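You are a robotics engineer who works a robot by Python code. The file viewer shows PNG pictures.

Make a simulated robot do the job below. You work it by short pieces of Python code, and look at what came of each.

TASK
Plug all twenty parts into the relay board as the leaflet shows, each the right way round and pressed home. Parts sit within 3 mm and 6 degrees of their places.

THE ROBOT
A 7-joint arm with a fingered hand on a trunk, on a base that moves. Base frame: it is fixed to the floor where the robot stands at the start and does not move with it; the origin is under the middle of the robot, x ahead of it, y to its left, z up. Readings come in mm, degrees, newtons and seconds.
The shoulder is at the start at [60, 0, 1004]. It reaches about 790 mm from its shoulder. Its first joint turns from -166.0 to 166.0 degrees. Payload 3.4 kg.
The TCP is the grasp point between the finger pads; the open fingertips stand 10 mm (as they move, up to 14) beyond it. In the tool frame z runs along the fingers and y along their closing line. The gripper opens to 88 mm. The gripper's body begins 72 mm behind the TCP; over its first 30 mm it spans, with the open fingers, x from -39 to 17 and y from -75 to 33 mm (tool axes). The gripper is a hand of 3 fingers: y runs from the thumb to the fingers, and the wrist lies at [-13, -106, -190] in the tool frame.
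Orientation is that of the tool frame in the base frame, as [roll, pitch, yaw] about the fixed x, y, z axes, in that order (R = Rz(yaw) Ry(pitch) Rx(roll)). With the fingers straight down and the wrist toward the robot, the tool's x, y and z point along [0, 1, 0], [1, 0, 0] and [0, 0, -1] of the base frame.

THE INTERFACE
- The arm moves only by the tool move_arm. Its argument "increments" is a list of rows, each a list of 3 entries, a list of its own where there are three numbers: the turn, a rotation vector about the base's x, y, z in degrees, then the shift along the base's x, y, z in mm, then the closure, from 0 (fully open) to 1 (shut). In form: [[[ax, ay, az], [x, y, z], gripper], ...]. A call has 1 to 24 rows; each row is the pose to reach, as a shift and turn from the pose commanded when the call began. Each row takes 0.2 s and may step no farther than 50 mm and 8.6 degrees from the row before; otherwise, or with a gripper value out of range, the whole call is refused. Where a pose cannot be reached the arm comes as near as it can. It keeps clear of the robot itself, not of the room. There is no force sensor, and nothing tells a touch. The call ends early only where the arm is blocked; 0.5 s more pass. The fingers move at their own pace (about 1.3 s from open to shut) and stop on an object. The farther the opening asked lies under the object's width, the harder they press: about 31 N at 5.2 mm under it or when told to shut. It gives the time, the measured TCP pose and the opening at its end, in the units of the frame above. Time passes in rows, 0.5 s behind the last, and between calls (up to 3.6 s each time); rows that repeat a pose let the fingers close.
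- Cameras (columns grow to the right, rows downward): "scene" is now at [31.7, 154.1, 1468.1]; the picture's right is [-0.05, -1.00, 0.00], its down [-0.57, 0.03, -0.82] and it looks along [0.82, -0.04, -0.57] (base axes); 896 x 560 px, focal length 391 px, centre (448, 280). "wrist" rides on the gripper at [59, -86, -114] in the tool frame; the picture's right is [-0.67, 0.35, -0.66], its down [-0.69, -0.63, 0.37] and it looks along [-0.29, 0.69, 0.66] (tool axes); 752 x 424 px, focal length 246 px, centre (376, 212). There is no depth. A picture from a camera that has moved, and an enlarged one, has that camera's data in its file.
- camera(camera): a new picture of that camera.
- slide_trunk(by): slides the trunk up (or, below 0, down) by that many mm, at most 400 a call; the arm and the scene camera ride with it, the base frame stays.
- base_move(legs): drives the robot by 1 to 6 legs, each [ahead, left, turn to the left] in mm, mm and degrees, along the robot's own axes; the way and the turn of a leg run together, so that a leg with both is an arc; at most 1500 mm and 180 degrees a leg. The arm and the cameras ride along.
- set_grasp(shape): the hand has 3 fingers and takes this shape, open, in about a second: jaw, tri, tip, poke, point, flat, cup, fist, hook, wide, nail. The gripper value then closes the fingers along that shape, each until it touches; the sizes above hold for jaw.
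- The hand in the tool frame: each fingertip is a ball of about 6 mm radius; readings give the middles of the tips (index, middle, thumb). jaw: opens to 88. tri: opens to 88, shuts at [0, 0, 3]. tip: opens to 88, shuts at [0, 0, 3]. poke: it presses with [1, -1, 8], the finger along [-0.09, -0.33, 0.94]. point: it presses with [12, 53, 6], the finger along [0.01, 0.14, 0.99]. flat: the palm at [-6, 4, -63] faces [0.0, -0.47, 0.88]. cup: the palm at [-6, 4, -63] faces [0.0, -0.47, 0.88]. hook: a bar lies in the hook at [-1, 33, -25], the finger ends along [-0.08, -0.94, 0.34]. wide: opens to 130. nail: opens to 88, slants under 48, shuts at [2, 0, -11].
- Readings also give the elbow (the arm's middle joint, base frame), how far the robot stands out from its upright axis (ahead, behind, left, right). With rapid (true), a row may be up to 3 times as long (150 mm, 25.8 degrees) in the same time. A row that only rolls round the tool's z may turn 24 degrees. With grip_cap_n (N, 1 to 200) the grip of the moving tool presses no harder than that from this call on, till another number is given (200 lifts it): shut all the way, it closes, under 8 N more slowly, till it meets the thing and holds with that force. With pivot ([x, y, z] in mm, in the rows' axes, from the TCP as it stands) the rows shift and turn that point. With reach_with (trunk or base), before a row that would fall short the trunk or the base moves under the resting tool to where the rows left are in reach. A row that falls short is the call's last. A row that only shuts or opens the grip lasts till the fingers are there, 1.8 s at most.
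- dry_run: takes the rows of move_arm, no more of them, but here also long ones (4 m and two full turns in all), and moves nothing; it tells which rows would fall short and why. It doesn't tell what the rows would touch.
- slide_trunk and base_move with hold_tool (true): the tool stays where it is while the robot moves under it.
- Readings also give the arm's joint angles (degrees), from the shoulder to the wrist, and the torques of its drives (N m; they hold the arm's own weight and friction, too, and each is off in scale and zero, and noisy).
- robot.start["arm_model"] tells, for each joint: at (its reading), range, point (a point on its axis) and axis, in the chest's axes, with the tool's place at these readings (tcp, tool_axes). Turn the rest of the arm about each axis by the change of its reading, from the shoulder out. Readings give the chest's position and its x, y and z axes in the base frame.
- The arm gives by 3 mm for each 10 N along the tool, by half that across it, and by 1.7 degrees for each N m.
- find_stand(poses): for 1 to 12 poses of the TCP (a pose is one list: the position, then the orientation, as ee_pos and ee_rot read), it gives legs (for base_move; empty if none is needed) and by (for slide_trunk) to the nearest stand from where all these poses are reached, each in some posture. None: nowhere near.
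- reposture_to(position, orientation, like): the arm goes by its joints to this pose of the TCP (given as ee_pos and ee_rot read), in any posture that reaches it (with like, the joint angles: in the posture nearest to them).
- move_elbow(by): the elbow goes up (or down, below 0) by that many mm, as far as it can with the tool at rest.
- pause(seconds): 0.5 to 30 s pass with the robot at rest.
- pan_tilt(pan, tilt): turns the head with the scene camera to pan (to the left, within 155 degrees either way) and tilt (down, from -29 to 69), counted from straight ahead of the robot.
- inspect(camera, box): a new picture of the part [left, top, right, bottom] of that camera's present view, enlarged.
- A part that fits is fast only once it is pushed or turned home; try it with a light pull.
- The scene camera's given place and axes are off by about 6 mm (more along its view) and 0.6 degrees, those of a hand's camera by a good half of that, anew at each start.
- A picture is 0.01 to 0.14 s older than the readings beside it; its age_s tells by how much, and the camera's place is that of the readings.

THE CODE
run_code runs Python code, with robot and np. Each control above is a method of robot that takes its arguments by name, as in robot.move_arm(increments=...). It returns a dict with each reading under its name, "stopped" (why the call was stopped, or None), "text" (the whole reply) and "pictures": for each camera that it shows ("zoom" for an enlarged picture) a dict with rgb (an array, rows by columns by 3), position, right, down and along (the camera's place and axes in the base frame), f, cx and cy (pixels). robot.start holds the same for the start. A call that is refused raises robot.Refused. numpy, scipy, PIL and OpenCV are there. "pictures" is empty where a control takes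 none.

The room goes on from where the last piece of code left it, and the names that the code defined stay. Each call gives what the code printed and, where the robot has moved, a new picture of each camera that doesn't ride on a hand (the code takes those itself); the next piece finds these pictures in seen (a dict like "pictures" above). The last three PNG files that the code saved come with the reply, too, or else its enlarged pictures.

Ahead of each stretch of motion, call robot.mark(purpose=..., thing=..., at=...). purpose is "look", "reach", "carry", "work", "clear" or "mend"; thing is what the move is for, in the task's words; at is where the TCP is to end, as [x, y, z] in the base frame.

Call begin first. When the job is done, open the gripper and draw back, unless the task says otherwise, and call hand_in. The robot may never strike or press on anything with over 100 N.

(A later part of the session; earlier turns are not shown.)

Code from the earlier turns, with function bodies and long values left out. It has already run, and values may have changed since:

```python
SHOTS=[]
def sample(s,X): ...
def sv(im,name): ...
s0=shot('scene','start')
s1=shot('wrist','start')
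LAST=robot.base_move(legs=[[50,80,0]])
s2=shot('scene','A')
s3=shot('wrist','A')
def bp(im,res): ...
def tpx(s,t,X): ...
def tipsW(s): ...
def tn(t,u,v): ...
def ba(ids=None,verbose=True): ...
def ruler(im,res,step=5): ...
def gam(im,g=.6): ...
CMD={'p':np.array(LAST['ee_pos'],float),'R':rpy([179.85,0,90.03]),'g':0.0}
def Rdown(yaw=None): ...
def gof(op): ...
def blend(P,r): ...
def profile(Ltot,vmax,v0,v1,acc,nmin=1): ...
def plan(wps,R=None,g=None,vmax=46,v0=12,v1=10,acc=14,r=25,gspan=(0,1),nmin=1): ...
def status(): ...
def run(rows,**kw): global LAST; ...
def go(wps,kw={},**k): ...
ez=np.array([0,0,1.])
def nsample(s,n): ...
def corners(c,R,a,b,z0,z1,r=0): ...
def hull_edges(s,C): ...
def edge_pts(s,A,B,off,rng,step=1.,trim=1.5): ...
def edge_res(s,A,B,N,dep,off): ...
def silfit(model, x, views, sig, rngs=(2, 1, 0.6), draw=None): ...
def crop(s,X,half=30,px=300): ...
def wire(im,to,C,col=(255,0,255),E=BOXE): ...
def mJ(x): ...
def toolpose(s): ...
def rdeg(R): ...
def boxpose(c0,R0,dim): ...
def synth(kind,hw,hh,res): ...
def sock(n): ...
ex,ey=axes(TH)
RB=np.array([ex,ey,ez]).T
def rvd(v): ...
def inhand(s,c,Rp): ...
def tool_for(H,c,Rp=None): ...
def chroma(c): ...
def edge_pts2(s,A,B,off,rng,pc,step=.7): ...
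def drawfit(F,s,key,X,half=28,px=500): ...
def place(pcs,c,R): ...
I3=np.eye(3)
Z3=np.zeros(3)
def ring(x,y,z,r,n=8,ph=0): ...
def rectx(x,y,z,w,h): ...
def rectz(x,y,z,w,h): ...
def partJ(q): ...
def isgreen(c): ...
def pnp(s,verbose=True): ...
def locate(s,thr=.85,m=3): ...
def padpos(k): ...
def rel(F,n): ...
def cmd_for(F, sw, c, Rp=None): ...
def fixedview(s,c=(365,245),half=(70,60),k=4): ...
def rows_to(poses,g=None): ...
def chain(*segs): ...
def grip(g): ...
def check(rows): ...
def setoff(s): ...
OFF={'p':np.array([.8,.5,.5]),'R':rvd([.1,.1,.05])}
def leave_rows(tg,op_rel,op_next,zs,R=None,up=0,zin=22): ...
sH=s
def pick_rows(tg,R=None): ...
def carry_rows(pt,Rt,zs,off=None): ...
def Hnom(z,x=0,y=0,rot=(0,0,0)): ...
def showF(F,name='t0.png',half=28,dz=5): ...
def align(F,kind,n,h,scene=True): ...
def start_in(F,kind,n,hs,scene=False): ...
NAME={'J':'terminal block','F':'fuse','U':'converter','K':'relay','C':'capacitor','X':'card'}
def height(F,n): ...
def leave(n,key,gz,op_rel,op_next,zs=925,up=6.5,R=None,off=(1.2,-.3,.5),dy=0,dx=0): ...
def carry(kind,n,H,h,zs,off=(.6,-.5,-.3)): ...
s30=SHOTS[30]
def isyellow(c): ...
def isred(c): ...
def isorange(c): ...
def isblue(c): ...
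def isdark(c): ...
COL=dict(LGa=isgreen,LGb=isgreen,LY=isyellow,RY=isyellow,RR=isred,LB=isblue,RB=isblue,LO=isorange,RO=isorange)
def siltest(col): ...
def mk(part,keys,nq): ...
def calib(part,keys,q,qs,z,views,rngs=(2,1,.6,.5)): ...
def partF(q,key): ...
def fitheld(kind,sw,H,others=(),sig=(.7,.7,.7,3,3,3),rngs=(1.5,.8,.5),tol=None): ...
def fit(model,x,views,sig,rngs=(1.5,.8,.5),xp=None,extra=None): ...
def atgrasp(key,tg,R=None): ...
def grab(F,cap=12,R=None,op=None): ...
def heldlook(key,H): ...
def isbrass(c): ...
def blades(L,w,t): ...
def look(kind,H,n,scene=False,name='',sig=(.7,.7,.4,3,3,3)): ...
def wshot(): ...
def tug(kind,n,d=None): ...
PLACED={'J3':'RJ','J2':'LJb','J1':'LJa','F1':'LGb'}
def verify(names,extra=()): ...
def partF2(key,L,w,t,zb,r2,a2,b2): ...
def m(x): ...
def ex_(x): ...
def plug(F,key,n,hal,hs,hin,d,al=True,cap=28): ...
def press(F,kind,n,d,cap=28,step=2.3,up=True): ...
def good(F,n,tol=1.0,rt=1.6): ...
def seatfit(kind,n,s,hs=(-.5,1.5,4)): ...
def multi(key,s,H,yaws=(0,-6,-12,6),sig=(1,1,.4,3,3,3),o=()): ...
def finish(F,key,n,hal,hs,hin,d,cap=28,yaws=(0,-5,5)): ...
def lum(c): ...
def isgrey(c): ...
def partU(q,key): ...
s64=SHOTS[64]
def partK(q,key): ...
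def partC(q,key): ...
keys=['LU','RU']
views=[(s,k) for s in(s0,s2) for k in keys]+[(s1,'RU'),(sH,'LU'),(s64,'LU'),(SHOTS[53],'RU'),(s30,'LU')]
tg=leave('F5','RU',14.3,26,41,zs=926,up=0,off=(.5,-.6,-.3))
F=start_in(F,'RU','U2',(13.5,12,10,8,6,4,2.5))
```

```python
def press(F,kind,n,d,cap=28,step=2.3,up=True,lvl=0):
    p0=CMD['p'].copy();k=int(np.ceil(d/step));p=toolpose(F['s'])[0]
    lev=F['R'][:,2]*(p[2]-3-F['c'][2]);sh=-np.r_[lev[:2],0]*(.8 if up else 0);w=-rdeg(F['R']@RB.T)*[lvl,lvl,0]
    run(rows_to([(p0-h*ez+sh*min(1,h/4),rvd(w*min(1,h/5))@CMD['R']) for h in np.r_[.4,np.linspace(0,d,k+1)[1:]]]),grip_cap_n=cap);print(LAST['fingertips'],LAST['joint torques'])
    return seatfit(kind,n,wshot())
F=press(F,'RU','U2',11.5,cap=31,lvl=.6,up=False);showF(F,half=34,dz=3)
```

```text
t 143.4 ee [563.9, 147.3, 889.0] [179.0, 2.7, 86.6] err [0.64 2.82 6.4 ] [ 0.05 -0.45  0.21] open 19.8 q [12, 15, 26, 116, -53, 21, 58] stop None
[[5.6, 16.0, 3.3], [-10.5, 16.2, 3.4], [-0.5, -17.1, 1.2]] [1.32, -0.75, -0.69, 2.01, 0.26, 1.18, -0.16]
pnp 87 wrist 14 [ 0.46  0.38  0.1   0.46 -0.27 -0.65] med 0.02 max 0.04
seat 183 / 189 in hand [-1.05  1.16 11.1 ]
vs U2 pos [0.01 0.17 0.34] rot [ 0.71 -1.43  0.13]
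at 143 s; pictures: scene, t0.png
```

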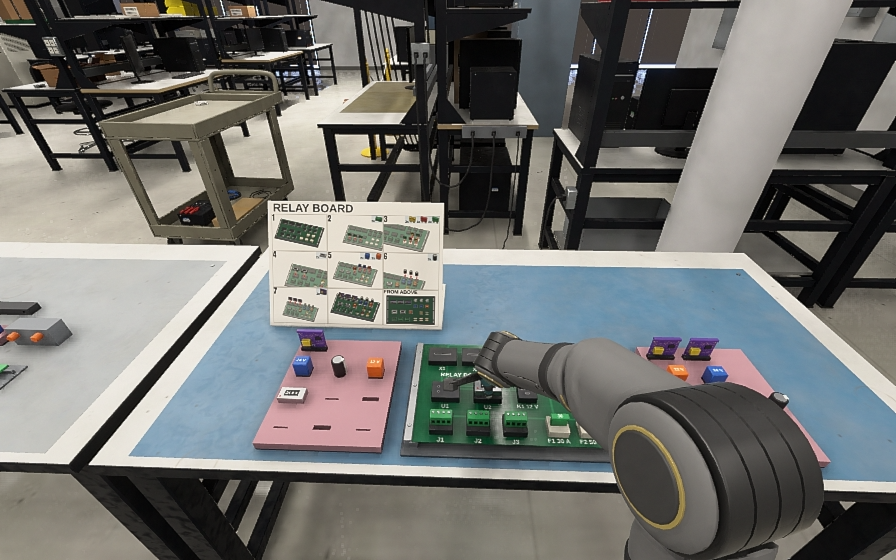

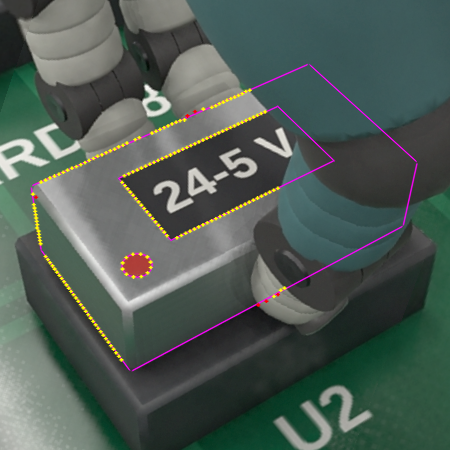

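```python
F=press(F,'RU','U2',3,cap=31,lvl=.8,up=False,step=1.6);showF(F,half=34,dz=3)
```

```text
t 144.3 ee [564.0, 147.4, 888.9] [179.1, 2.9, 86.5] err [0.74 2.92 9.3 ] [ 0.15 -1.04  0.11] open 19.8 q [12, 15, 25, 116, -53, 22, 58] stop None
[[5.6, 16.0, 3.3], [-10.5, 16.2, 3.4], [-0.5, -17.1, 1.2]] [0.93, 2.38, -1.94, 3.75, 0.23, 1.88, -0.21]
pnp 88 wrist 15 [ 0.16 -0.91  0.92  0.28 -0.73  0.23] med 0.03 max 0.12
seat 183 / 190 in hand [-1.1   1.11 11.05]
vs U2 pos [0.   0.17 0.29] rot [ 0.57 -1.46  0.12]
at 144 s; pictures: scene, t0.png
```

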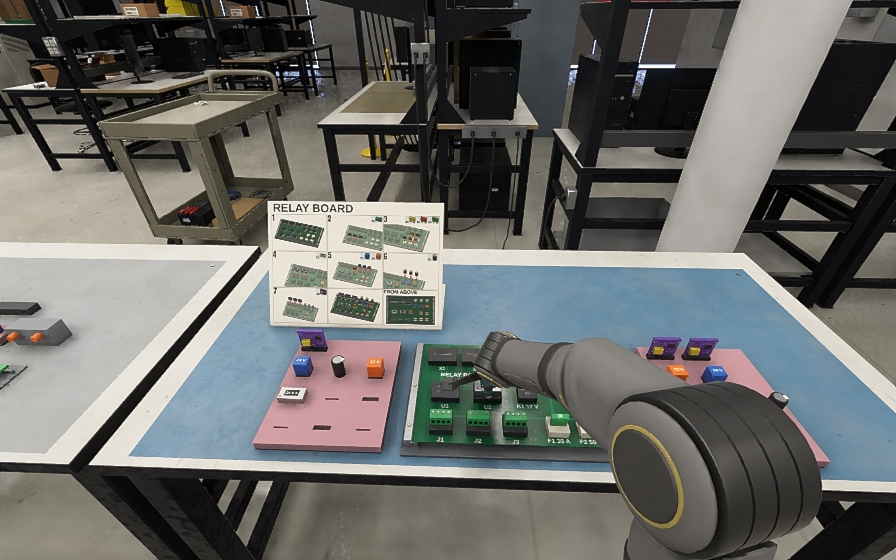

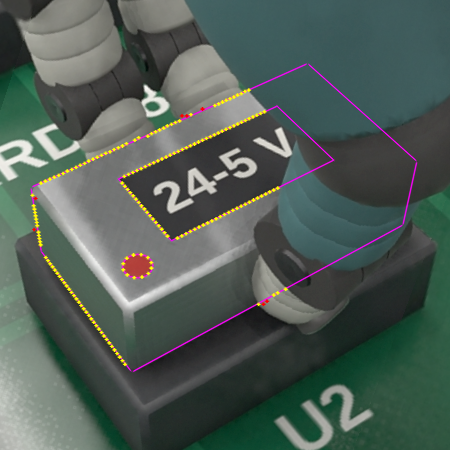

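```python
p0=CMD['p'].copy();d=LAST['ee_pos'][2]-p0[2]+1.0
robot.mark(purpose='clear',thing='converter in U2',at=(p0+d*ez).tolist())
run(chain(lambda:rows_to([(p0+h*d*ez,CMD['R']) for h in(.4,.75,1)]),grip(gof(35))))
F=seatfit('RU','U2',wshot());showF(F,half=34,dz=3)
```

```text
t 146.1 ee [562.2, 143.9, 888.8] [-179.9, 2.9, 86.4] err [-1.06 -0.58 -1.1 ] [ 0.21 -0.05 -0.04] open 36.9 q [13, 15, 26, 116, -51, 23, 56] stop None
pnp 89 wrist 13 [-2.02  1.25 -0.76 -1.2   0.37 -0.88] med 0.02 max 0.05
seat 194 / 198 in hand [ 0.76  1.7  10.21]
vs U2 pos [-0.03  0.15  0.35] rot [ 0.57 -1.23  0.15]
at 146 s; pictures: scene, t0.png
```

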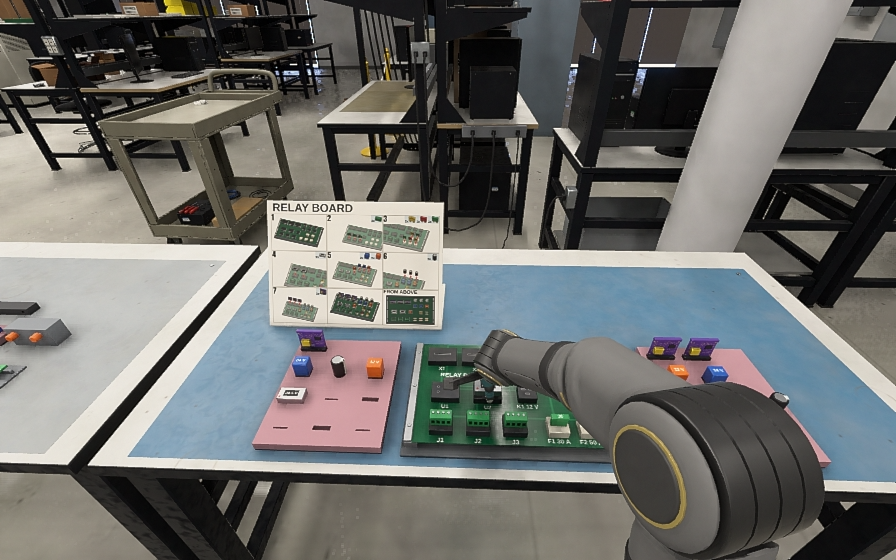

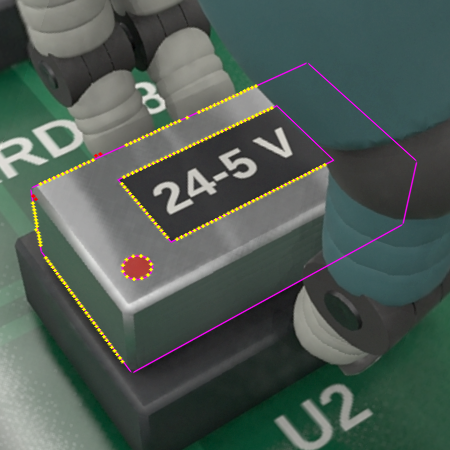

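```python
def toppress(F,key,n,htop,depth=7,dx=-3,dy=3,op=4):
    setoff(F['s']);p=toolpose(F['s'])[0];R=OFF['R'].T@Rdown()
    c=sock(n)+dx*ex+dy*ey;zc=c[2]+htop+11.3
    up=np.r_[c[:2],zc+4]-OFF['p']
    robot.mark(purpose='work',thing=f'press the {NAME[key]} home in {n}',at=np.r_[c[:2],zc].tolist())
    rows=chain(lambda:plan([up],R=R,v0=6,v1=5,acc=4),grip(gof(op)),lambda:rows_to([(up-h*ez,R) for h in np.linspace(0,4+depth,5)[1:]]))
    run(rows,grip_cap_n=20);print(LAST['fingertips'],LAST['joint torques'])
    return seatfit(key,n,wshot())
F=toppress(F,'RU','U2',14.2);showF(F,half=34,dz=8)
```

```text
t 150.4 ee [563.6, 148.3, 905.5] [179.6, 0.1, 85.8] err [1.4  0.64 7.68] [ 0.01 -0.52 -0.26] open 5.1 q [16, 13, 29, 115, -43, 22, 50] stop None
[[5.6, 6.2, 3.0], [-9.5, 7.9, 4.0], [-0.3, -8.0, 1.6]] [-0.68, -0.11, 1.03, 1.3, 0.49, 0.72, -0.07]
pnp 90 wrist 15 [-1.34  0.25  0.67 -0.32  0.59  0.87] med 0.01 max 0.08
seat 141 / 152 in hand [-2.39  1.57 26.5 ]
vs U2 pos [-0.16  0.26  0.09] rot [0.4  0.18 0.08]
at 150 s; pictures: scene, t0.png
```

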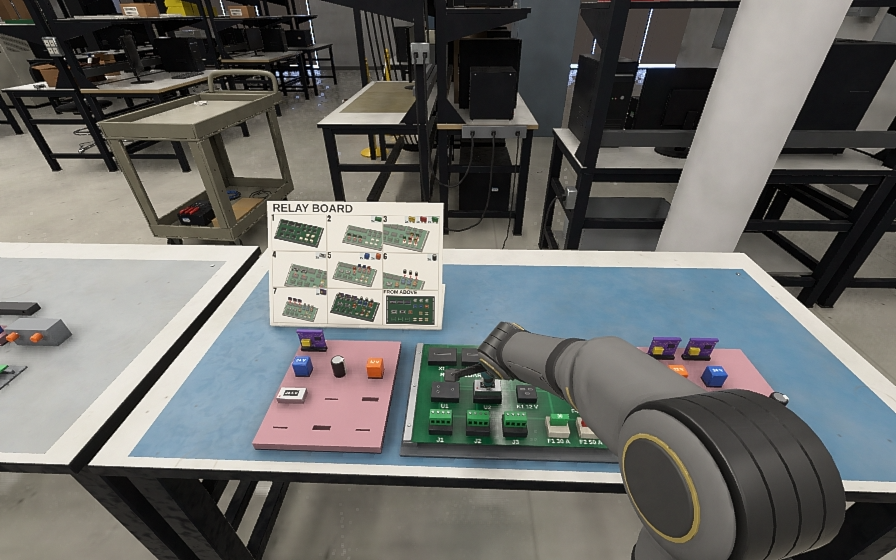

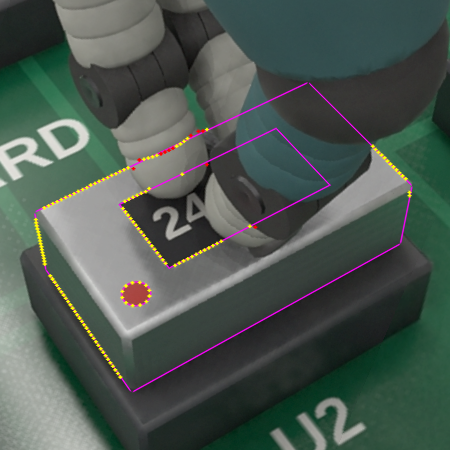

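```python
PLACED['U2']='RU'
OFF['p']=np.array([1.2,-1.3,-.5]);OFF['R']=rvd([-.1,0,.1])
tg=padpos('LU')+14.6*ez
rows=plan([np.r_[CMD['p'][:2],924],np.r_[tg[:2]-OFF['p'][:2],924],tg-OFF['p']],R=OFF['R'].T@Rdown(),g=gof(41),v0=10,v1=6,acc=12,r=20,gspan=(.1,.6));check(rows)
robot.mark(purpose='reach',thing='converter on the left pad',at=tg.tolist())
run(rows)
F=atgrasp('LU',tg);showF(F,half=34,dz=8)
```

```text
t 154.4 ee [577.4, 521.4, 872.0] [179.9, 0.1, 85.8] err [ 1.12  0.68 -1.33] [-0.21 -0.09 -0.13] open 39.4 q [-43, 70, 27, 29, -60, 68, 69] stop None
no landmarks
fit dx [-0.94  0.46  0.03 -0.12 -0.25 -0.18] sd [0.11 0.06 0.14 0.16 0.14 0.17] med 0.048 204 / 240 text [-1.5 -1.9] | in hand [-0.93 -0.14 15.48] [0.13 0.24 0.1 ]
tool off by [0.14 0.92 0.88] [ 0.02 -0.01 -0.07]
OFF [0.54 0.1  0.41]
at 154 s; pictures: scene, t0.png
```

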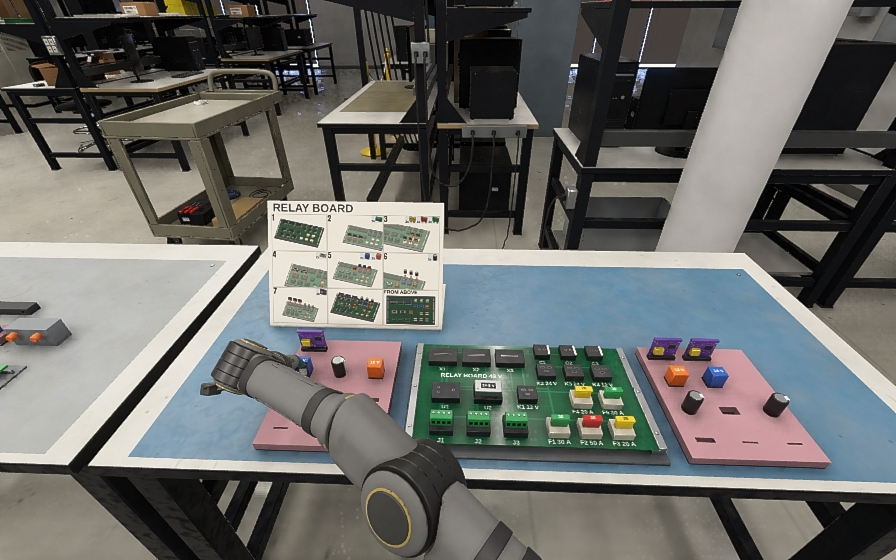

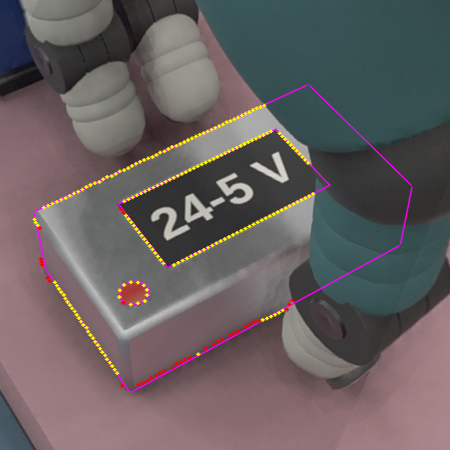

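```python
s_=F['s'];G=fitheld('LU',s_,F['H'],sig=(1.5,1.5,1.5,.2,.2,1))
p,Rt=toolpose(s_);F['want']=G['c']+14.6*ez;F['H']=G['H'];print(RB.T@(p-F['want']))
verify(['U2'])
grab(F,cap=9,op=37)
F=heldlook('LU',(np.array([0,.5,14.6]),F['H'][1]))
if F['inl']>.7*F['n']:
    F=carry('LU','U1',F['H'],14.5,922,off=(1,-.3,-.4))
showF(F,half=34,dz=3)
```

```text
fit dx [ 0.    0.01 -0.01 -0.09 -0.13 -0.08] sd [0.14 0.07 0.19 0.15 0.15 0.16] med 0.046 207 / 241 text [-1.7 -2. ] | in hand [-0.94 -0.11 15.48] [0.23 0.37 0.18]
[0.11 0.94 0.88]
pnp 92 scene 15 [ 0.05 -0.   -0.02  0.01 -0.    0.01] med 0.01 max 0.02
U2 [-0.07 -0.06  0.08 -0.33 -0.1  -0.37] 0.17 221 272
t 156.0 ee [576.9, 519.9, 872.4] [-180.0, 0.1, 85.8] err [ 0.79  0.11 -0.05] [-0.18 -0.01 -0.2 ] open 24.3 q [-42, 69, 27, 31, -60, 67, 70] stop None
[[4.5, 16.8, 3.2], [-9.5, 17.6, 2.9], [-0.5, -18.1, 1.5]]
no landmarks
fit dx [ 1.26 -0.21  0.1  -0.24  0.54  0.67] sd [0.15 0.07 0.2  0.21 0.22 0.18] med 0.053 203 / 236 text [-2.  -2.3] | in hand [-0.25  1.65 14.51] [ 0.47 -0.17 -0.49]
t 159.3 ee [571.1, 223.9, 907.3] [179.9, -0.4, 85.8] err [ 2.11 -1.22 -0.18] [-0.02  0.17  0.26] open 23.9 q [3, 18, 28, 108, -51, 30, 64] stop None
[[4.5, 16.8, 3.2], [-9.5, 17.6, 2.9], [-0.5, -18.1, 1.5]]
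pnp 94 wrist 10 [ 0.91  1.2  -0.25  0.81 -0.24  0.99] med 0.03 max 0.06
pnp 95 scene 9 [ 0.03 -0.05 -0.04  0.    0.    0.01] med 0.01 max 0.03
fit dx [-0.51  0.69  0.98  1.21  0.48  0.17] sd [0.07 0.02 0.09 0.15 0.17 0.13] med 0.051 312 / 366 text [-2.3 -2. ] | in hand [ 0.69  1.04 13.54] [-0.74 -0.65 -0.66]
vs U1 pos [ 0.12 -0.26 15.89] rot [1.1  0.4  0.43]
at 159 s; pictures: scene, t1.png, t0.png
```

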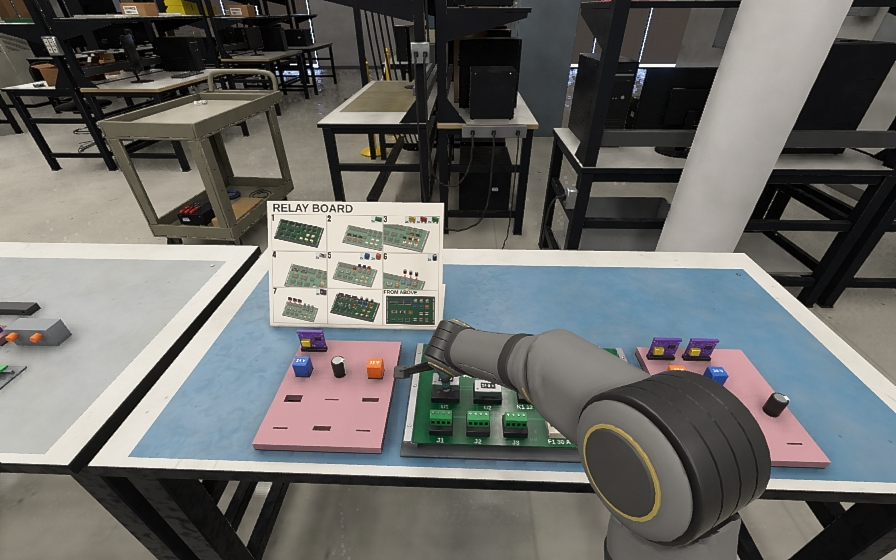

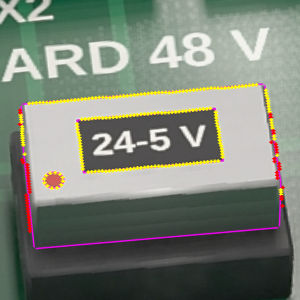

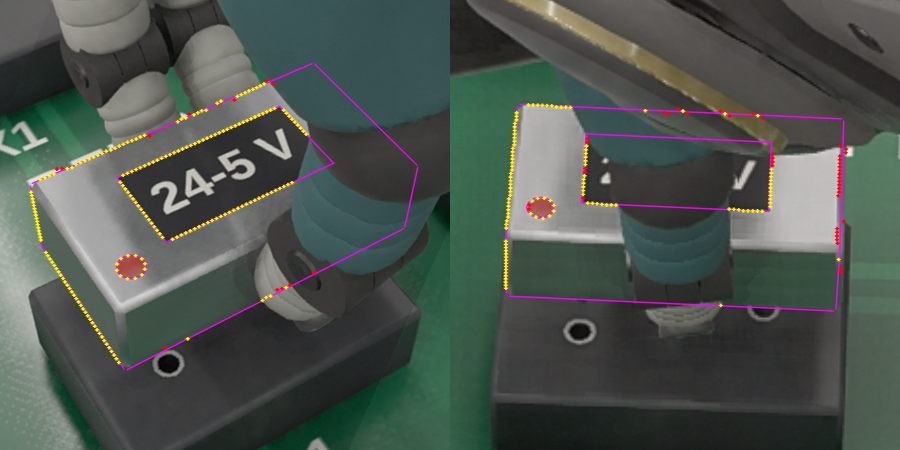

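```python
F=start_in(F,'LU','U1',(14,12,10,8,6,4,2.5))
if height(F,'U1')<7:
    F=press(F,'LU','U1',11,cap=31,lvl=.5,up=False)
showF(F,half=34,dz=3)
```

```text
t 161.0 ee [569.5, 223.9, 897.6] [179.2, 0.7, 85.2] err [ 0.7  -1.76  3.51] [-0.05 -0.12  0.09] open 23.9 q [1, 19, 26, 109, -56, 30, 70] stop None
[-1.15, -5.19, 1.01, -2.04, 0.11, -0.23, 0.08]
pnp 96 wrist 10 [-0.89  0.41 -0.02  0.68  1.03 -0.2 ] med 0.03 max 0.06
fit dx [-0.2  -0.25  0.56  1.53  0.34  0.07] sd [0.15 0.07 0.18 0.18 0.21 0.16] med 0.027 201 / 215 text [-2.  -1.7] | in hand [ 0.69  0.79 12.27] [-2.27 -0.99 -0.72]
vs U1 pos [-0.64  0.26  6.98] rot [ 1.58  0.09 -0.03]
t 162.5 ee [569.3, 226.8, 889.8] [178.9, 1.5, 85.4] err [0.5  1.14 6.71] [-0.08 -0.36  0.3 ] open 21.3 q [2, 20, 28, 109, -60, 31, 73] stop None
[[0.7, 16.1, 1.9], [-9.2, 18.1, 1.3], [-0.7, -15.9, 2.1]] [0.44, -1.15, -0.72, 1.02, 0.53, 0.99, -0.03]
pnp 97 wrist 10 [ 0.13  1.11  1.05  0.91 -1.31  0.73] med 0.04 max 0.06
seat 177 / 182 in hand [-1.16  1.27 11.21]
vs U1 pos [-0.39  0.17  0.35] rot [ 0.36 -0.49  0.08]
at 163 s; pictures: scene, t0.png
```

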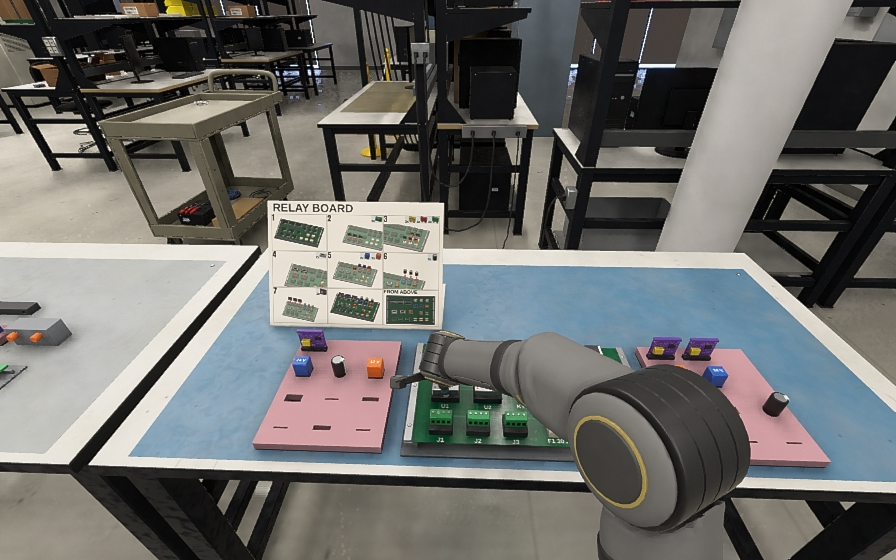

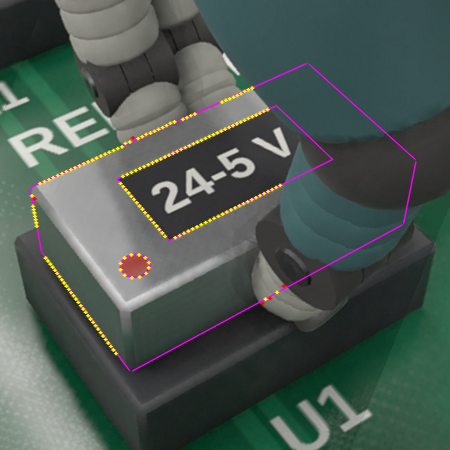

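```python
p0=CMD['p'].copy();d=LAST['ee_pos'][2]-p0[2]+1.5
robot.mark(purpose='clear',thing='converter in U1',at=(p0+d*ez).tolist())
run(chain(lambda:rows_to([(p0+h*d*ez,CMD['R']) for h in(.55,1)]),grip(gof(33))))
F=seatfit('LU','U1',wshot())
F=toppress(F,'LU','U1',14.8,depth=6.5,dx=-4);showF(F,half=34,dz=8)
```

```text
t 164.4 ee [569.1, 224.6, 890.0] [179.2, 1.7, 85.1] err [ 0.3  -1.06 -1.3 ] [-0.25 -0.05 -0.01] open 35.0 q [2, 20, 28, 109, -59, 31, 72] stop None
pnp 98 wrist 10 [ 0.02 -0.88  0.33 -0.16  0.62  1.26] med 0.02 max 0.1
seat 204 / 206 in hand [ 0.47  1.42 12.45]
vs U1 pos [-0.4   0.22  0.41] rot [ 0.3  -0.18  0.16]
t 168.7 ee [566.5, 227.9, 904.2] [179.7, 0.0, 86.0] err [-0.49 -0.79  6.15] [-0.07 -0.32  0.  ] open 4.2 q [4, 19, 30, 108, -53, 31, 67] stop None
[[4.7, 6.9, 3.4], [-9.0, 6.5, 3.5], [0.2, -7.2, 1.6]] [-0.88, -1.78, 0.99, 0.97, 0.54, 0.22, 0.0]
pnp 99 wrist 9 [-0.15  1.16  0.55  0.98 -0.46  0.3 ] med 0.02 max 0.04
seat 127 / 136 in hand [-3.02  3.78 26.65]
vs U1 pos [-0.24  0.18 -0.01] rot [0.4  0.13 0.11]
at 169 s; pictures: scene, t0.png
```

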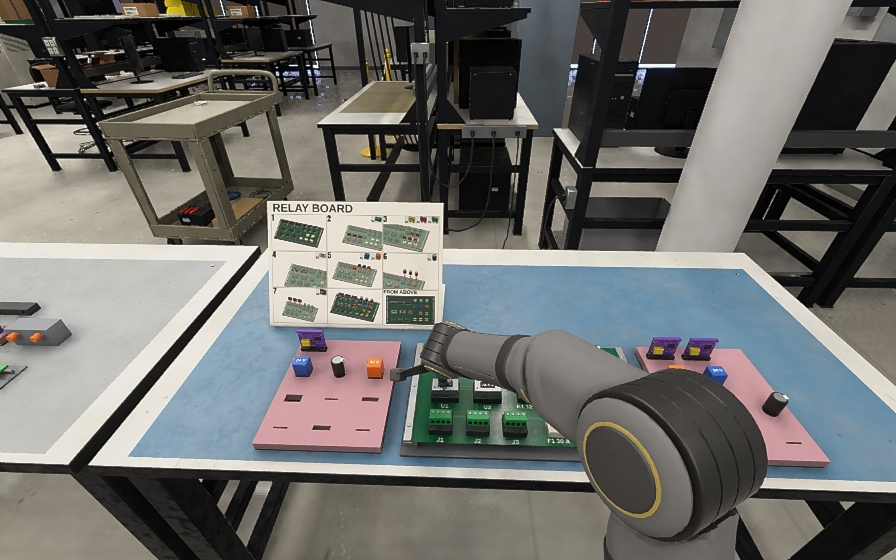

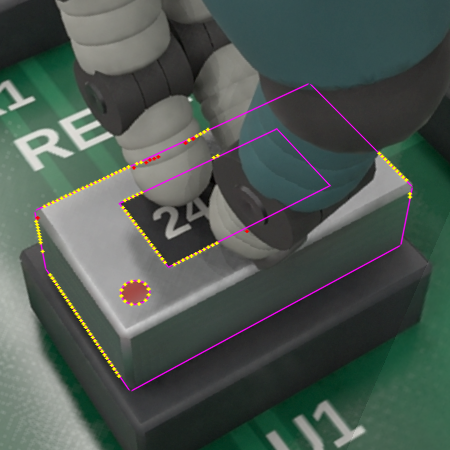

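```python
PLACED['U1']='LU'
def reach(key,gz,op,zs,off,r=20,gspan=(.1,.6),via=None):
    OFF['p']=np.array(off,float);OFF['R']=rvd([-.1,0,.05]);tg=padpos(key)+gz*ez;t=tg-OFF['p']
    rows=plan([np.r_[CMD['p'][:2],zs]]+([np.r_[via,zs]] if via is not None else [])+[np.r_[t[:2],zs],t],R=OFF['R'].T@Rdown(),g=gof(op),v0=10,v1=6,acc=12,r=r,gspan=gspan);check(rows)
    robot.mark(purpose='reach',thing=f'{NAME[key]} on the pad',at=tg.tolist())
    run(rows);return tg
tg=reach('LO',31,40,926,(1,-1,0))
F=atgrasp('LO',tg);showF(F,half=34,dz=20)
```

```text
t 170.9 ee [631.3, 365.7, 890.6] [-179.9, 0.0, 86.1] err [ 0.55 -0.73  1.28] [-0.09  0.1   0.12] open 40.3 q [-17, 46, 27, 70, -58, 49, 69] stop None
pnp 100 wrist 8 [ 0.75 -0.93  1.92 -0.3   0.01 -0.11] med 0.02 max 0.07
fit dx [-0.04  0.23  0.02  0.24 -0.08  0.21] sd [0.11 0.07 0.14 0.11 0.14 0.21] med 0.036 139 / 154 text [-1.7 -1.1] | in hand [-0.28 -0.42 32.13] [-0.1  -0.05 -0.24]
tool off by [0.35 0.2  1.13] [ 0.14 -0.13 -0.03]
OFF [ 1.39 -0.47  1.14]
at 171 s; pictures: scene, t0.png
```

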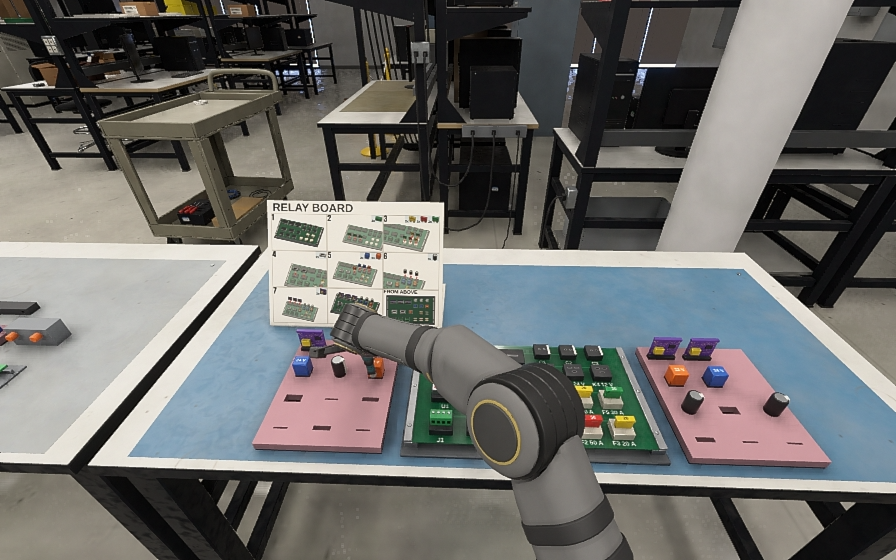

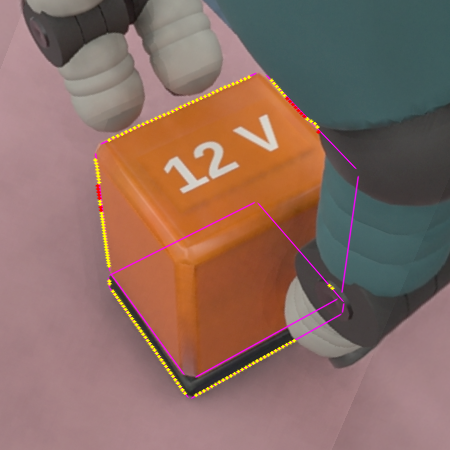

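```python
s100=F['s']
def partK(q,key):
    a,b,h,r,a2,b2,hb,r2,hc=q;col=COL[key];t=siltest(col)
    return [dict(P=corners(Z3,I3,a,b,hb+1,h,r),r=r,test=t,trim=1.,use=lambda i,j:i%2 or j%2),
            dict(P=corners(Z3,I3,a2,b2,0,hb,r2),r=r2,trim=.5,gmin=.5,test=lambda i,o:isdark(i) and lum(o)>lum(i)+10 and not col(o),use=lambda i,j:not(i%2 and j%2)),
            dict(P=corners(Z3,I3,12.55,14.6,hc,hc+6,0),r=0,trim=2,gmin=.5,test=lambda i,o:lum(i)>lum(o)+8 and max(o)<70 and np.linalg.norm(chroma(i)-1/3)>.1,use=lambda i,j:not(i%2 or j%2))]
keys=['LB','LO','RB','RO']
views=[(s,k) for s in(s0,s2) for k in keys]+[(s1,'RO'),(s3,'RO'),(sH,'LB'),(s64,'LB'),(s100,'LO')]
FK=calib(partK,keys,[12.54,14.7,35.2,1.4,12.74,14.8,3.3,.4,3.3],[1,1,1,.7,1,1,.3,.3,1],-35.76,views,(1,.6,.5))
im=drawfit(FK,s100,'LO',padpos('LO')+18*ez,34,450)
grab(F,cap=9,op=35)
F=heldlook('LO',(np.array([0,.5,31.]),F['H'][1]))
if F['inl']>.7*F['n']:
    F=carry('LO','K1',F['H'],16,947,off=(1,.2,-.4))
sv(np.hstack([im]+[drawfit(F,s,'p',F['c']+12*ez,34,450) for s in(F['s'],*F['o'])]),'t0.png')
```

```text
[ 12.58  14.81  35.21   1.53  12.86  14.91   3.3    0.57   4.85 -35.99] [ 0.54  0.3   0.38  0.24  0.29 -0.12  0.19 -0.21] 
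 sd [0.04 0.02 0.06 0.07 0.05 0.03 0.3  0.11 0.06 0.06 0.03 0.02] 0.06488327408635475 2850 3271
  LB [605.29 558.28 858.09]
  LO [605.17 408.42 858.09]
  RB [ 604.93 -266.11  858.09]
  RO [ 604.99 -191.14  858.09]
t 172.5 ee [630.3, 364.8, 887.9] [-179.9, 0.0, 86.1] err [-0.09 -1.46 -0.29] [ 0.04 -0.04  0.09] open 24.6 q [-17, 46, 27, 70, -58, 49, 69] stop None
[[4.5, 16.1, 2.9], [-9.1, 16.9, 2.8], [0.0, -18.1, 2.3]]
pnp 101 wrist 4 [ 1.94  0.06  0.    0.34 -0.89  0.12] med 0.05 max 0.06
fit dx [ 0.17 -0.35  0.58 -0.06  0.62  0.16] sd [0.2  0.11 0.23 0.18 0.24 0.2 ] med 0.085 193 / 197 text [0.  0.3] | in hand [-0.38  0.37 30.42] [-0.04 -0.67 -0.4 ]
t 176.4 ee [559.1, 68.9, 925.7] [179.5, 0.1, 85.7] err [ 0.02 -1.43  0.8 ] [0.   0.27 0.07] open 22.7 q [35, 8, 34, 117, -17, 20, 16] stop None
[[4.5, 16.1, 2.9], [-9.1, 16.9, 2.8], [0.0, -18.1, 2.3]]
pnp 102 wrist 15 [-0.25  0.39 -0.32  0.49 -0.71  0.37] med 0.02 max 0.07
pnp 103 scene 19 [ 0.03 -0.07  0.07  0.02 -0.01  0.06] med 0.02 max 0.04
fit dx [-0.46  0.31  0.32 -0.23 -0.67 -0.05] sd [0.11 0.05 0.13 0.12 0.16 0.14] med 0.06 323 / 366 text [-0.8  0.1] | in hand [-0.18  0.23 30.09] [ 0.19  0.   -0.35]
vs K1 pos [-0.67 -1.11 17.73] rot [-0.2  -0.61  0.04]
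at 176 s; pictures: scene, t0.png
```

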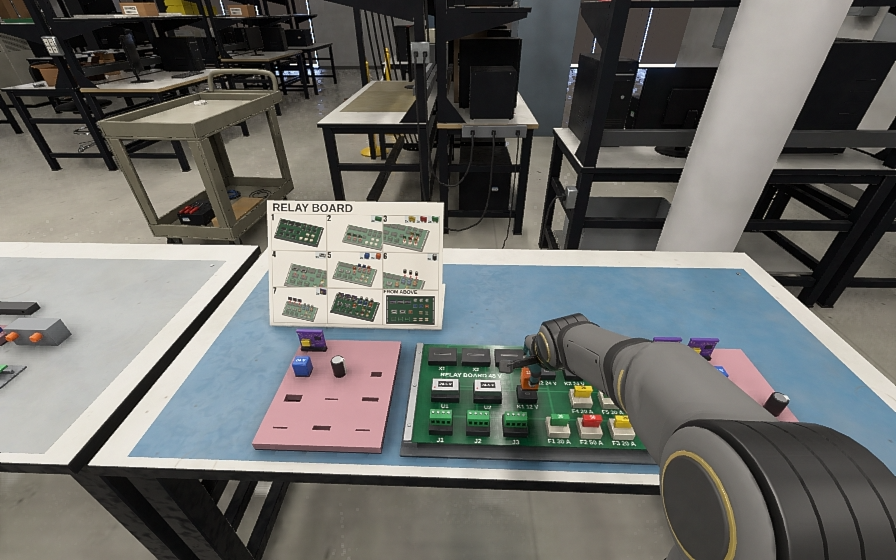

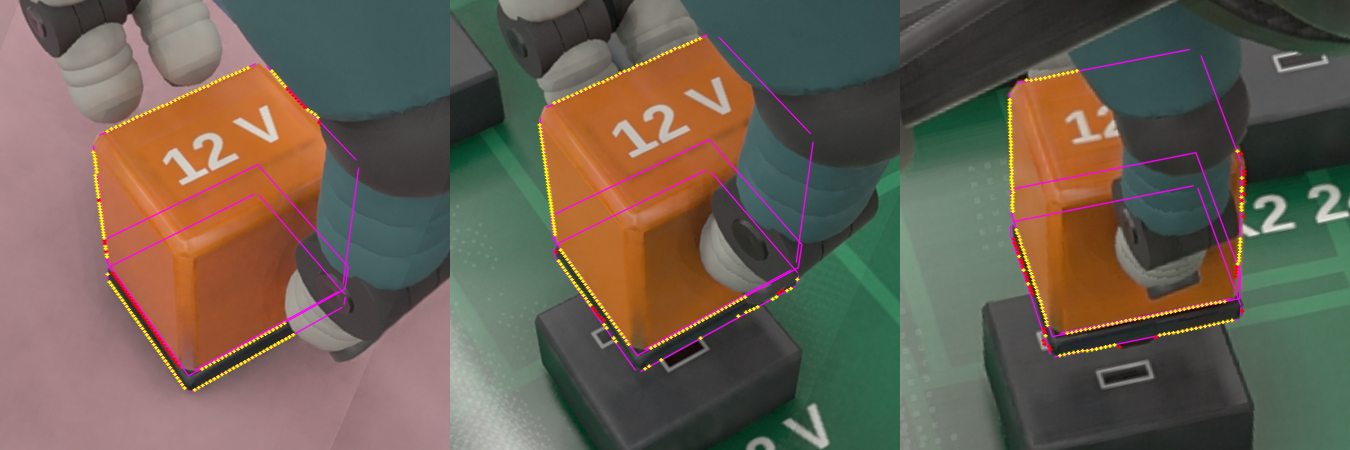

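```python
F=finish(F,'LO','K1',13.5,(12.8,11,9,6.5,4.2,2.5),7.5,11.5,yaws=(0,));showF(F,half=34,dz=14)
```

```text
pnp 104 wrist 15 [-0.25  0.39 -0.32  0.48 -0.71  0.37] med 0.02 max 0.07
fit dx [ 0.02 -0.01 -0.03  0.02  0.03  0.01] sd [0.18 0.1  0.22 0.17 0.24 0.2 ] med 0.035 150 / 164 text [-1.1 -0. ] | in hand [-0.16  0.23 30.2 ] [ 0.12 -0.11 -0.36]
vs K1 pos [-0.67 -1.09 17.63] rot [-0.13 -0.5   0.05]
t 177.6 ee [560.4, 70.9, 919.6] [179.9, 0.1, 85.7] err [ 0.32 -0.39 -1.18] [-0.13  0.18  0.12] open 22.7 q [33, 9, 33, 116, -19, 20, 18] stop None
[[4.5, 16.1, 2.9], [-9.1, 16.9, 2.8], [0.0, -18.1, 2.3]]
pnp 105 wrist 15 [ 0.28  1.16 -1.11 -0.43  0.58  0.25] med 0.02 max 0.05
fit dx [ 0.01 -0.01 -0.02  0.01  0.03 -0.02] sd [0.18 0.1  0.22 0.17 0.25 0.21] med 0.028 130 / 149 text [-0.8 -0.2] | in hand [-0.14  0.22 30.26] [ 0.01 -0.24 -0.32]
vs K1 pos [ 0.32  0.36 11.53] rot [-0.04  0.05 -0.01]
t 179.2 ee [559.9, 70.3, 914.4] [179.9, 0.1, 85.7] err [ 0.19 -0.64  2.65] [-0.17  0.24  0.11] open 22.9 q [32, 10, 32, 117, -21, 19, 19] stop None
[-0.67, -4.24, 0.16, -2.78, -0.09, -0.06, 0.06]
pnp 106 wrist 15 [ 1.42  0.84  1.87  0.75 -1.12 -0.22] med 0.03 max 0.08
fit dx [ 0.08 -0.06  0.18  0.73  1.16 -0.01] sd [0.17 0.09 0.21 0.17 0.25 0.22] med 0.025 127 / 139 text [-0.5 -0.3] | in hand [ 0.13 -0.22 29.38] [-0.72 -1.39 -0.31]
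vs K1 pos [-0.04  0.16  6.75] rot [0.67 1.2  0.02]
t 181.0 ee [559.8, 72.0, 904.8] [179.5, 0.0, 85.8] err [0.51 0.78 4.55] [-0.1  -0.17  0.21] open 19.4 q [30, 11, 30, 117, -24, 17, 22] stop None
[[4.1, 14.8, 3.3], [-10.2, 15.2, 2.0], [-1.0, -17.8, 2.2]] [0.68, -1.34, -0.15, 1.0, -0.02, 1.1, -0.09]
pnp 107 wrist 15 [ 0.95  0.85  1.15  0.18 -0.62  0.66] med 0.02 max 0.1
seat 122 / 134 in hand [-1.75 -0.07 28.08]
vs K1 pos [-0.15  0.4  -0.04] rot [0.46 0.18 0.03]
t 181.8 ee [560.3, 72.3, 906.6] [179.9, 0.1, 85.8] err [ 1.01  1.08 -0.8 ] [-0.17  0.24  0.21] open 19.1 q [31, 11, 31, 117, -22, 18, 21] stop None
[1.13, -6.29, -0.43, -3.81, -0.17, 0.04, -0.05]
pnp 108 wrist 14 [-1.1  -1.18 -0.34  0.58 -0.06  0.05] med 0.02 max 0.07
seat 123 / 128 in hand [-1.67  0.01 28.88]
vs K1 pos [-0.18  0.4  -0.02] rot [ 0.47  0.21 -0.03]
DONE K1
at 182 s; pictures: scene, t0.png
```

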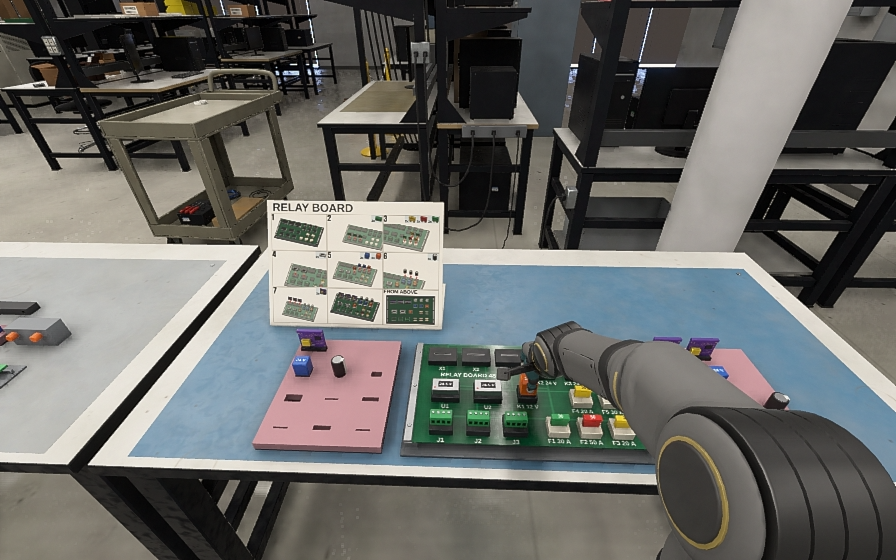

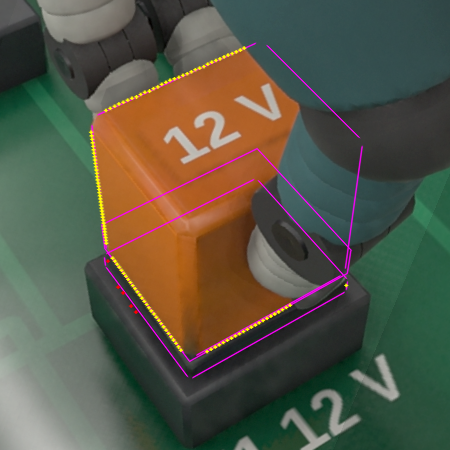

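```python
def side(s,x0=5,res=.2):
    p,R=toolpose(s)
    a=np.arange(-70,70,res);b=np.arange(-70,22,res);Y,Zz=np.meshgrid(a,b)
    X=p+np.stack([np.full_like(Y,x0),Y,Zz],-1)@R.T
    im=gam(sample(s,X)[0],.7)
    for k in range(-70,70,10):
        im[:,int((k+70)/res)]=(im[:,int((k+70)/res)]*.5+np.array([127,127,0])*(1 if k else 0)).astype(np.uint8)
    for k in range(-70,22,10):
        im[int((k+70)/res)]=(im[int((k+70)/res)]*.5+np.array([127,127,0])*(1 if k else 0)).astype(np.uint8)
    return im
sv(np.hstack([side(s100,7),side(SHOTS[101],7)]),'t0.png')
```

```text
at 182 s; pictures: t0.png
```

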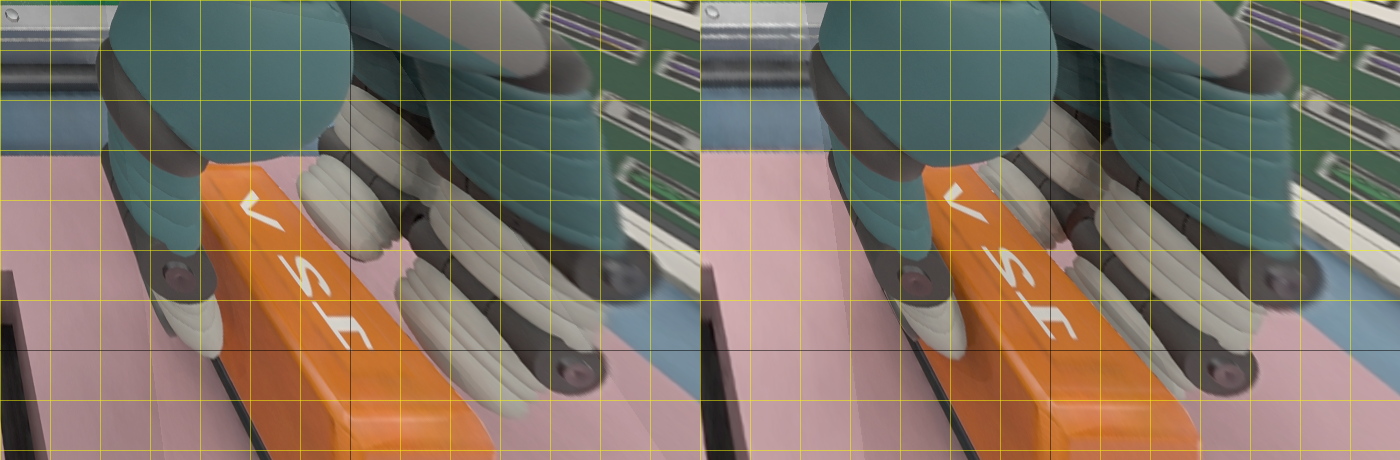

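```python
def start_in(F,kind,n,hs,scene=False):
    h0=height(F,n);hs=[min(hs[0],h0-.2)]+[h for h in hs[1:] if h<h0-1.2]
    robot.mark(purpose='work',thing=f'{NAME[kind]} into {n}',at=cmd_for(F,F['s'],sock(n))[0].tolist())
    run(rows_to([cmd_for(F,F['s'],sock(n)+h*ez) for h in hs]));print(LAST['joint torques'])
    return look(kind,(F['H'][0]-[0,0,.7],F['H'][1]),n,scene)
tg=leave('K1','RO',30.5,38,39,zs=938,up=0,off=(.8,-.5,0))
F=atgrasp('RO',tg);im=drawfit(F,F['s'],'p',F['c']+18*ez,34,450)
if F['inl']>.7*F['n']:
    grab(F,cap=9,op=35)
    F=carry('RO','K4',Hnom(30.2,-.2,.2,rot=(0,-.3,-.3)),16,936,off=(.8,-.7,0))
sv(np.hstack([im]+[drawfit(F,s,'p',F['c']+12*ez,34,450) for s in(F['s'],*F['o'])]),'t0.png')
```

```text
t 183.1 ee [561.4, 71.1, 906.2] [179.9, 0.2, 85.7] err [ 2.11 -0.12 -1.2 ] [-0.27  0.24  0.11] open 38.9 q [31, 11, 31, 117, -23, 18, 21] stop None
t 186.8 ee [589.2, -230.8, 887.4] [179.9, 0.2, 85.7] err [-0.31  1.26 -1.19] [-0.21 -0.08 -0.23] open 39.4 q [64, 45, 36, 76, -5, 34, -35] stop None
pnp 109 wrist 5 [ 0.97 -0.99 -0.79  0.68  0.69  0.04] med 0.08 max 0.24
fit dx [-0.11  0.27  0.25  0.02  0.18  0.12] sd [0.11 0.07 0.14 0.12 0.14 0.21] med 0.052 180 / 181 text [-1.3  0. ] | in hand [-0.79  0.72 29.35] [-0.06 -0.21 -0.4 ]
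tool off by [-0.73  0.82 -1.15] [-0.04 -0.03 -0.28]
OFF [-0.05  0.65 -0.91]
t 188.5 ee [589.6, -233.0, 889.5] [180.0, 0.0, 86.1] err [-0.58 -0.08 -0.24] [-0.04 -0.02 -0.11] open 24.6 q [64, 46, 37, 75, -5, 35, -36] stop None
[[4.7, 16.0, 2.8], [-9.1, 17.0, 3.1], [0.2, -17.3, 2.5]]
t 191.1 ee [607.8, -87.7, 924.6] [179.9, 0.1, 85.7] err [ 1.15 -0.13  0.3 ] [-0.04  0.31 -0.03] open 23.9 q [51, 28, 35, 94, -8, 28, -14] stop None
[[4.7, 16.0, 2.8], [-10.0, 16.0, 2.6], [0.2, -17.3, 2.5]]
pnp 110 wrist 7 [-0.12 -0.42 -0.75 -0.7   0.34 -0.12] med 0.05 max 0.07
pnp 111 scene 22 [-0.02 -0.02  0.03  0.05  0.02  0.06] med 0.02 max 0.04
fit dx [ 0.11  0.34 -0.61  0.68  0.14 -1.09] sd [0.11 0.07 0.12 0.13 0.19 0.17] med 0.044 298 / 323 text [-1.6  0. ] | in hand [ 0.45  0.24 30.81] [-0.68 -0.44  0.79]
vs K4 pos [ 0.17  1.94 15.68] rot [ 0.63  0.37 -1.05]
at 191 s; pictures: scene, t0.png
```

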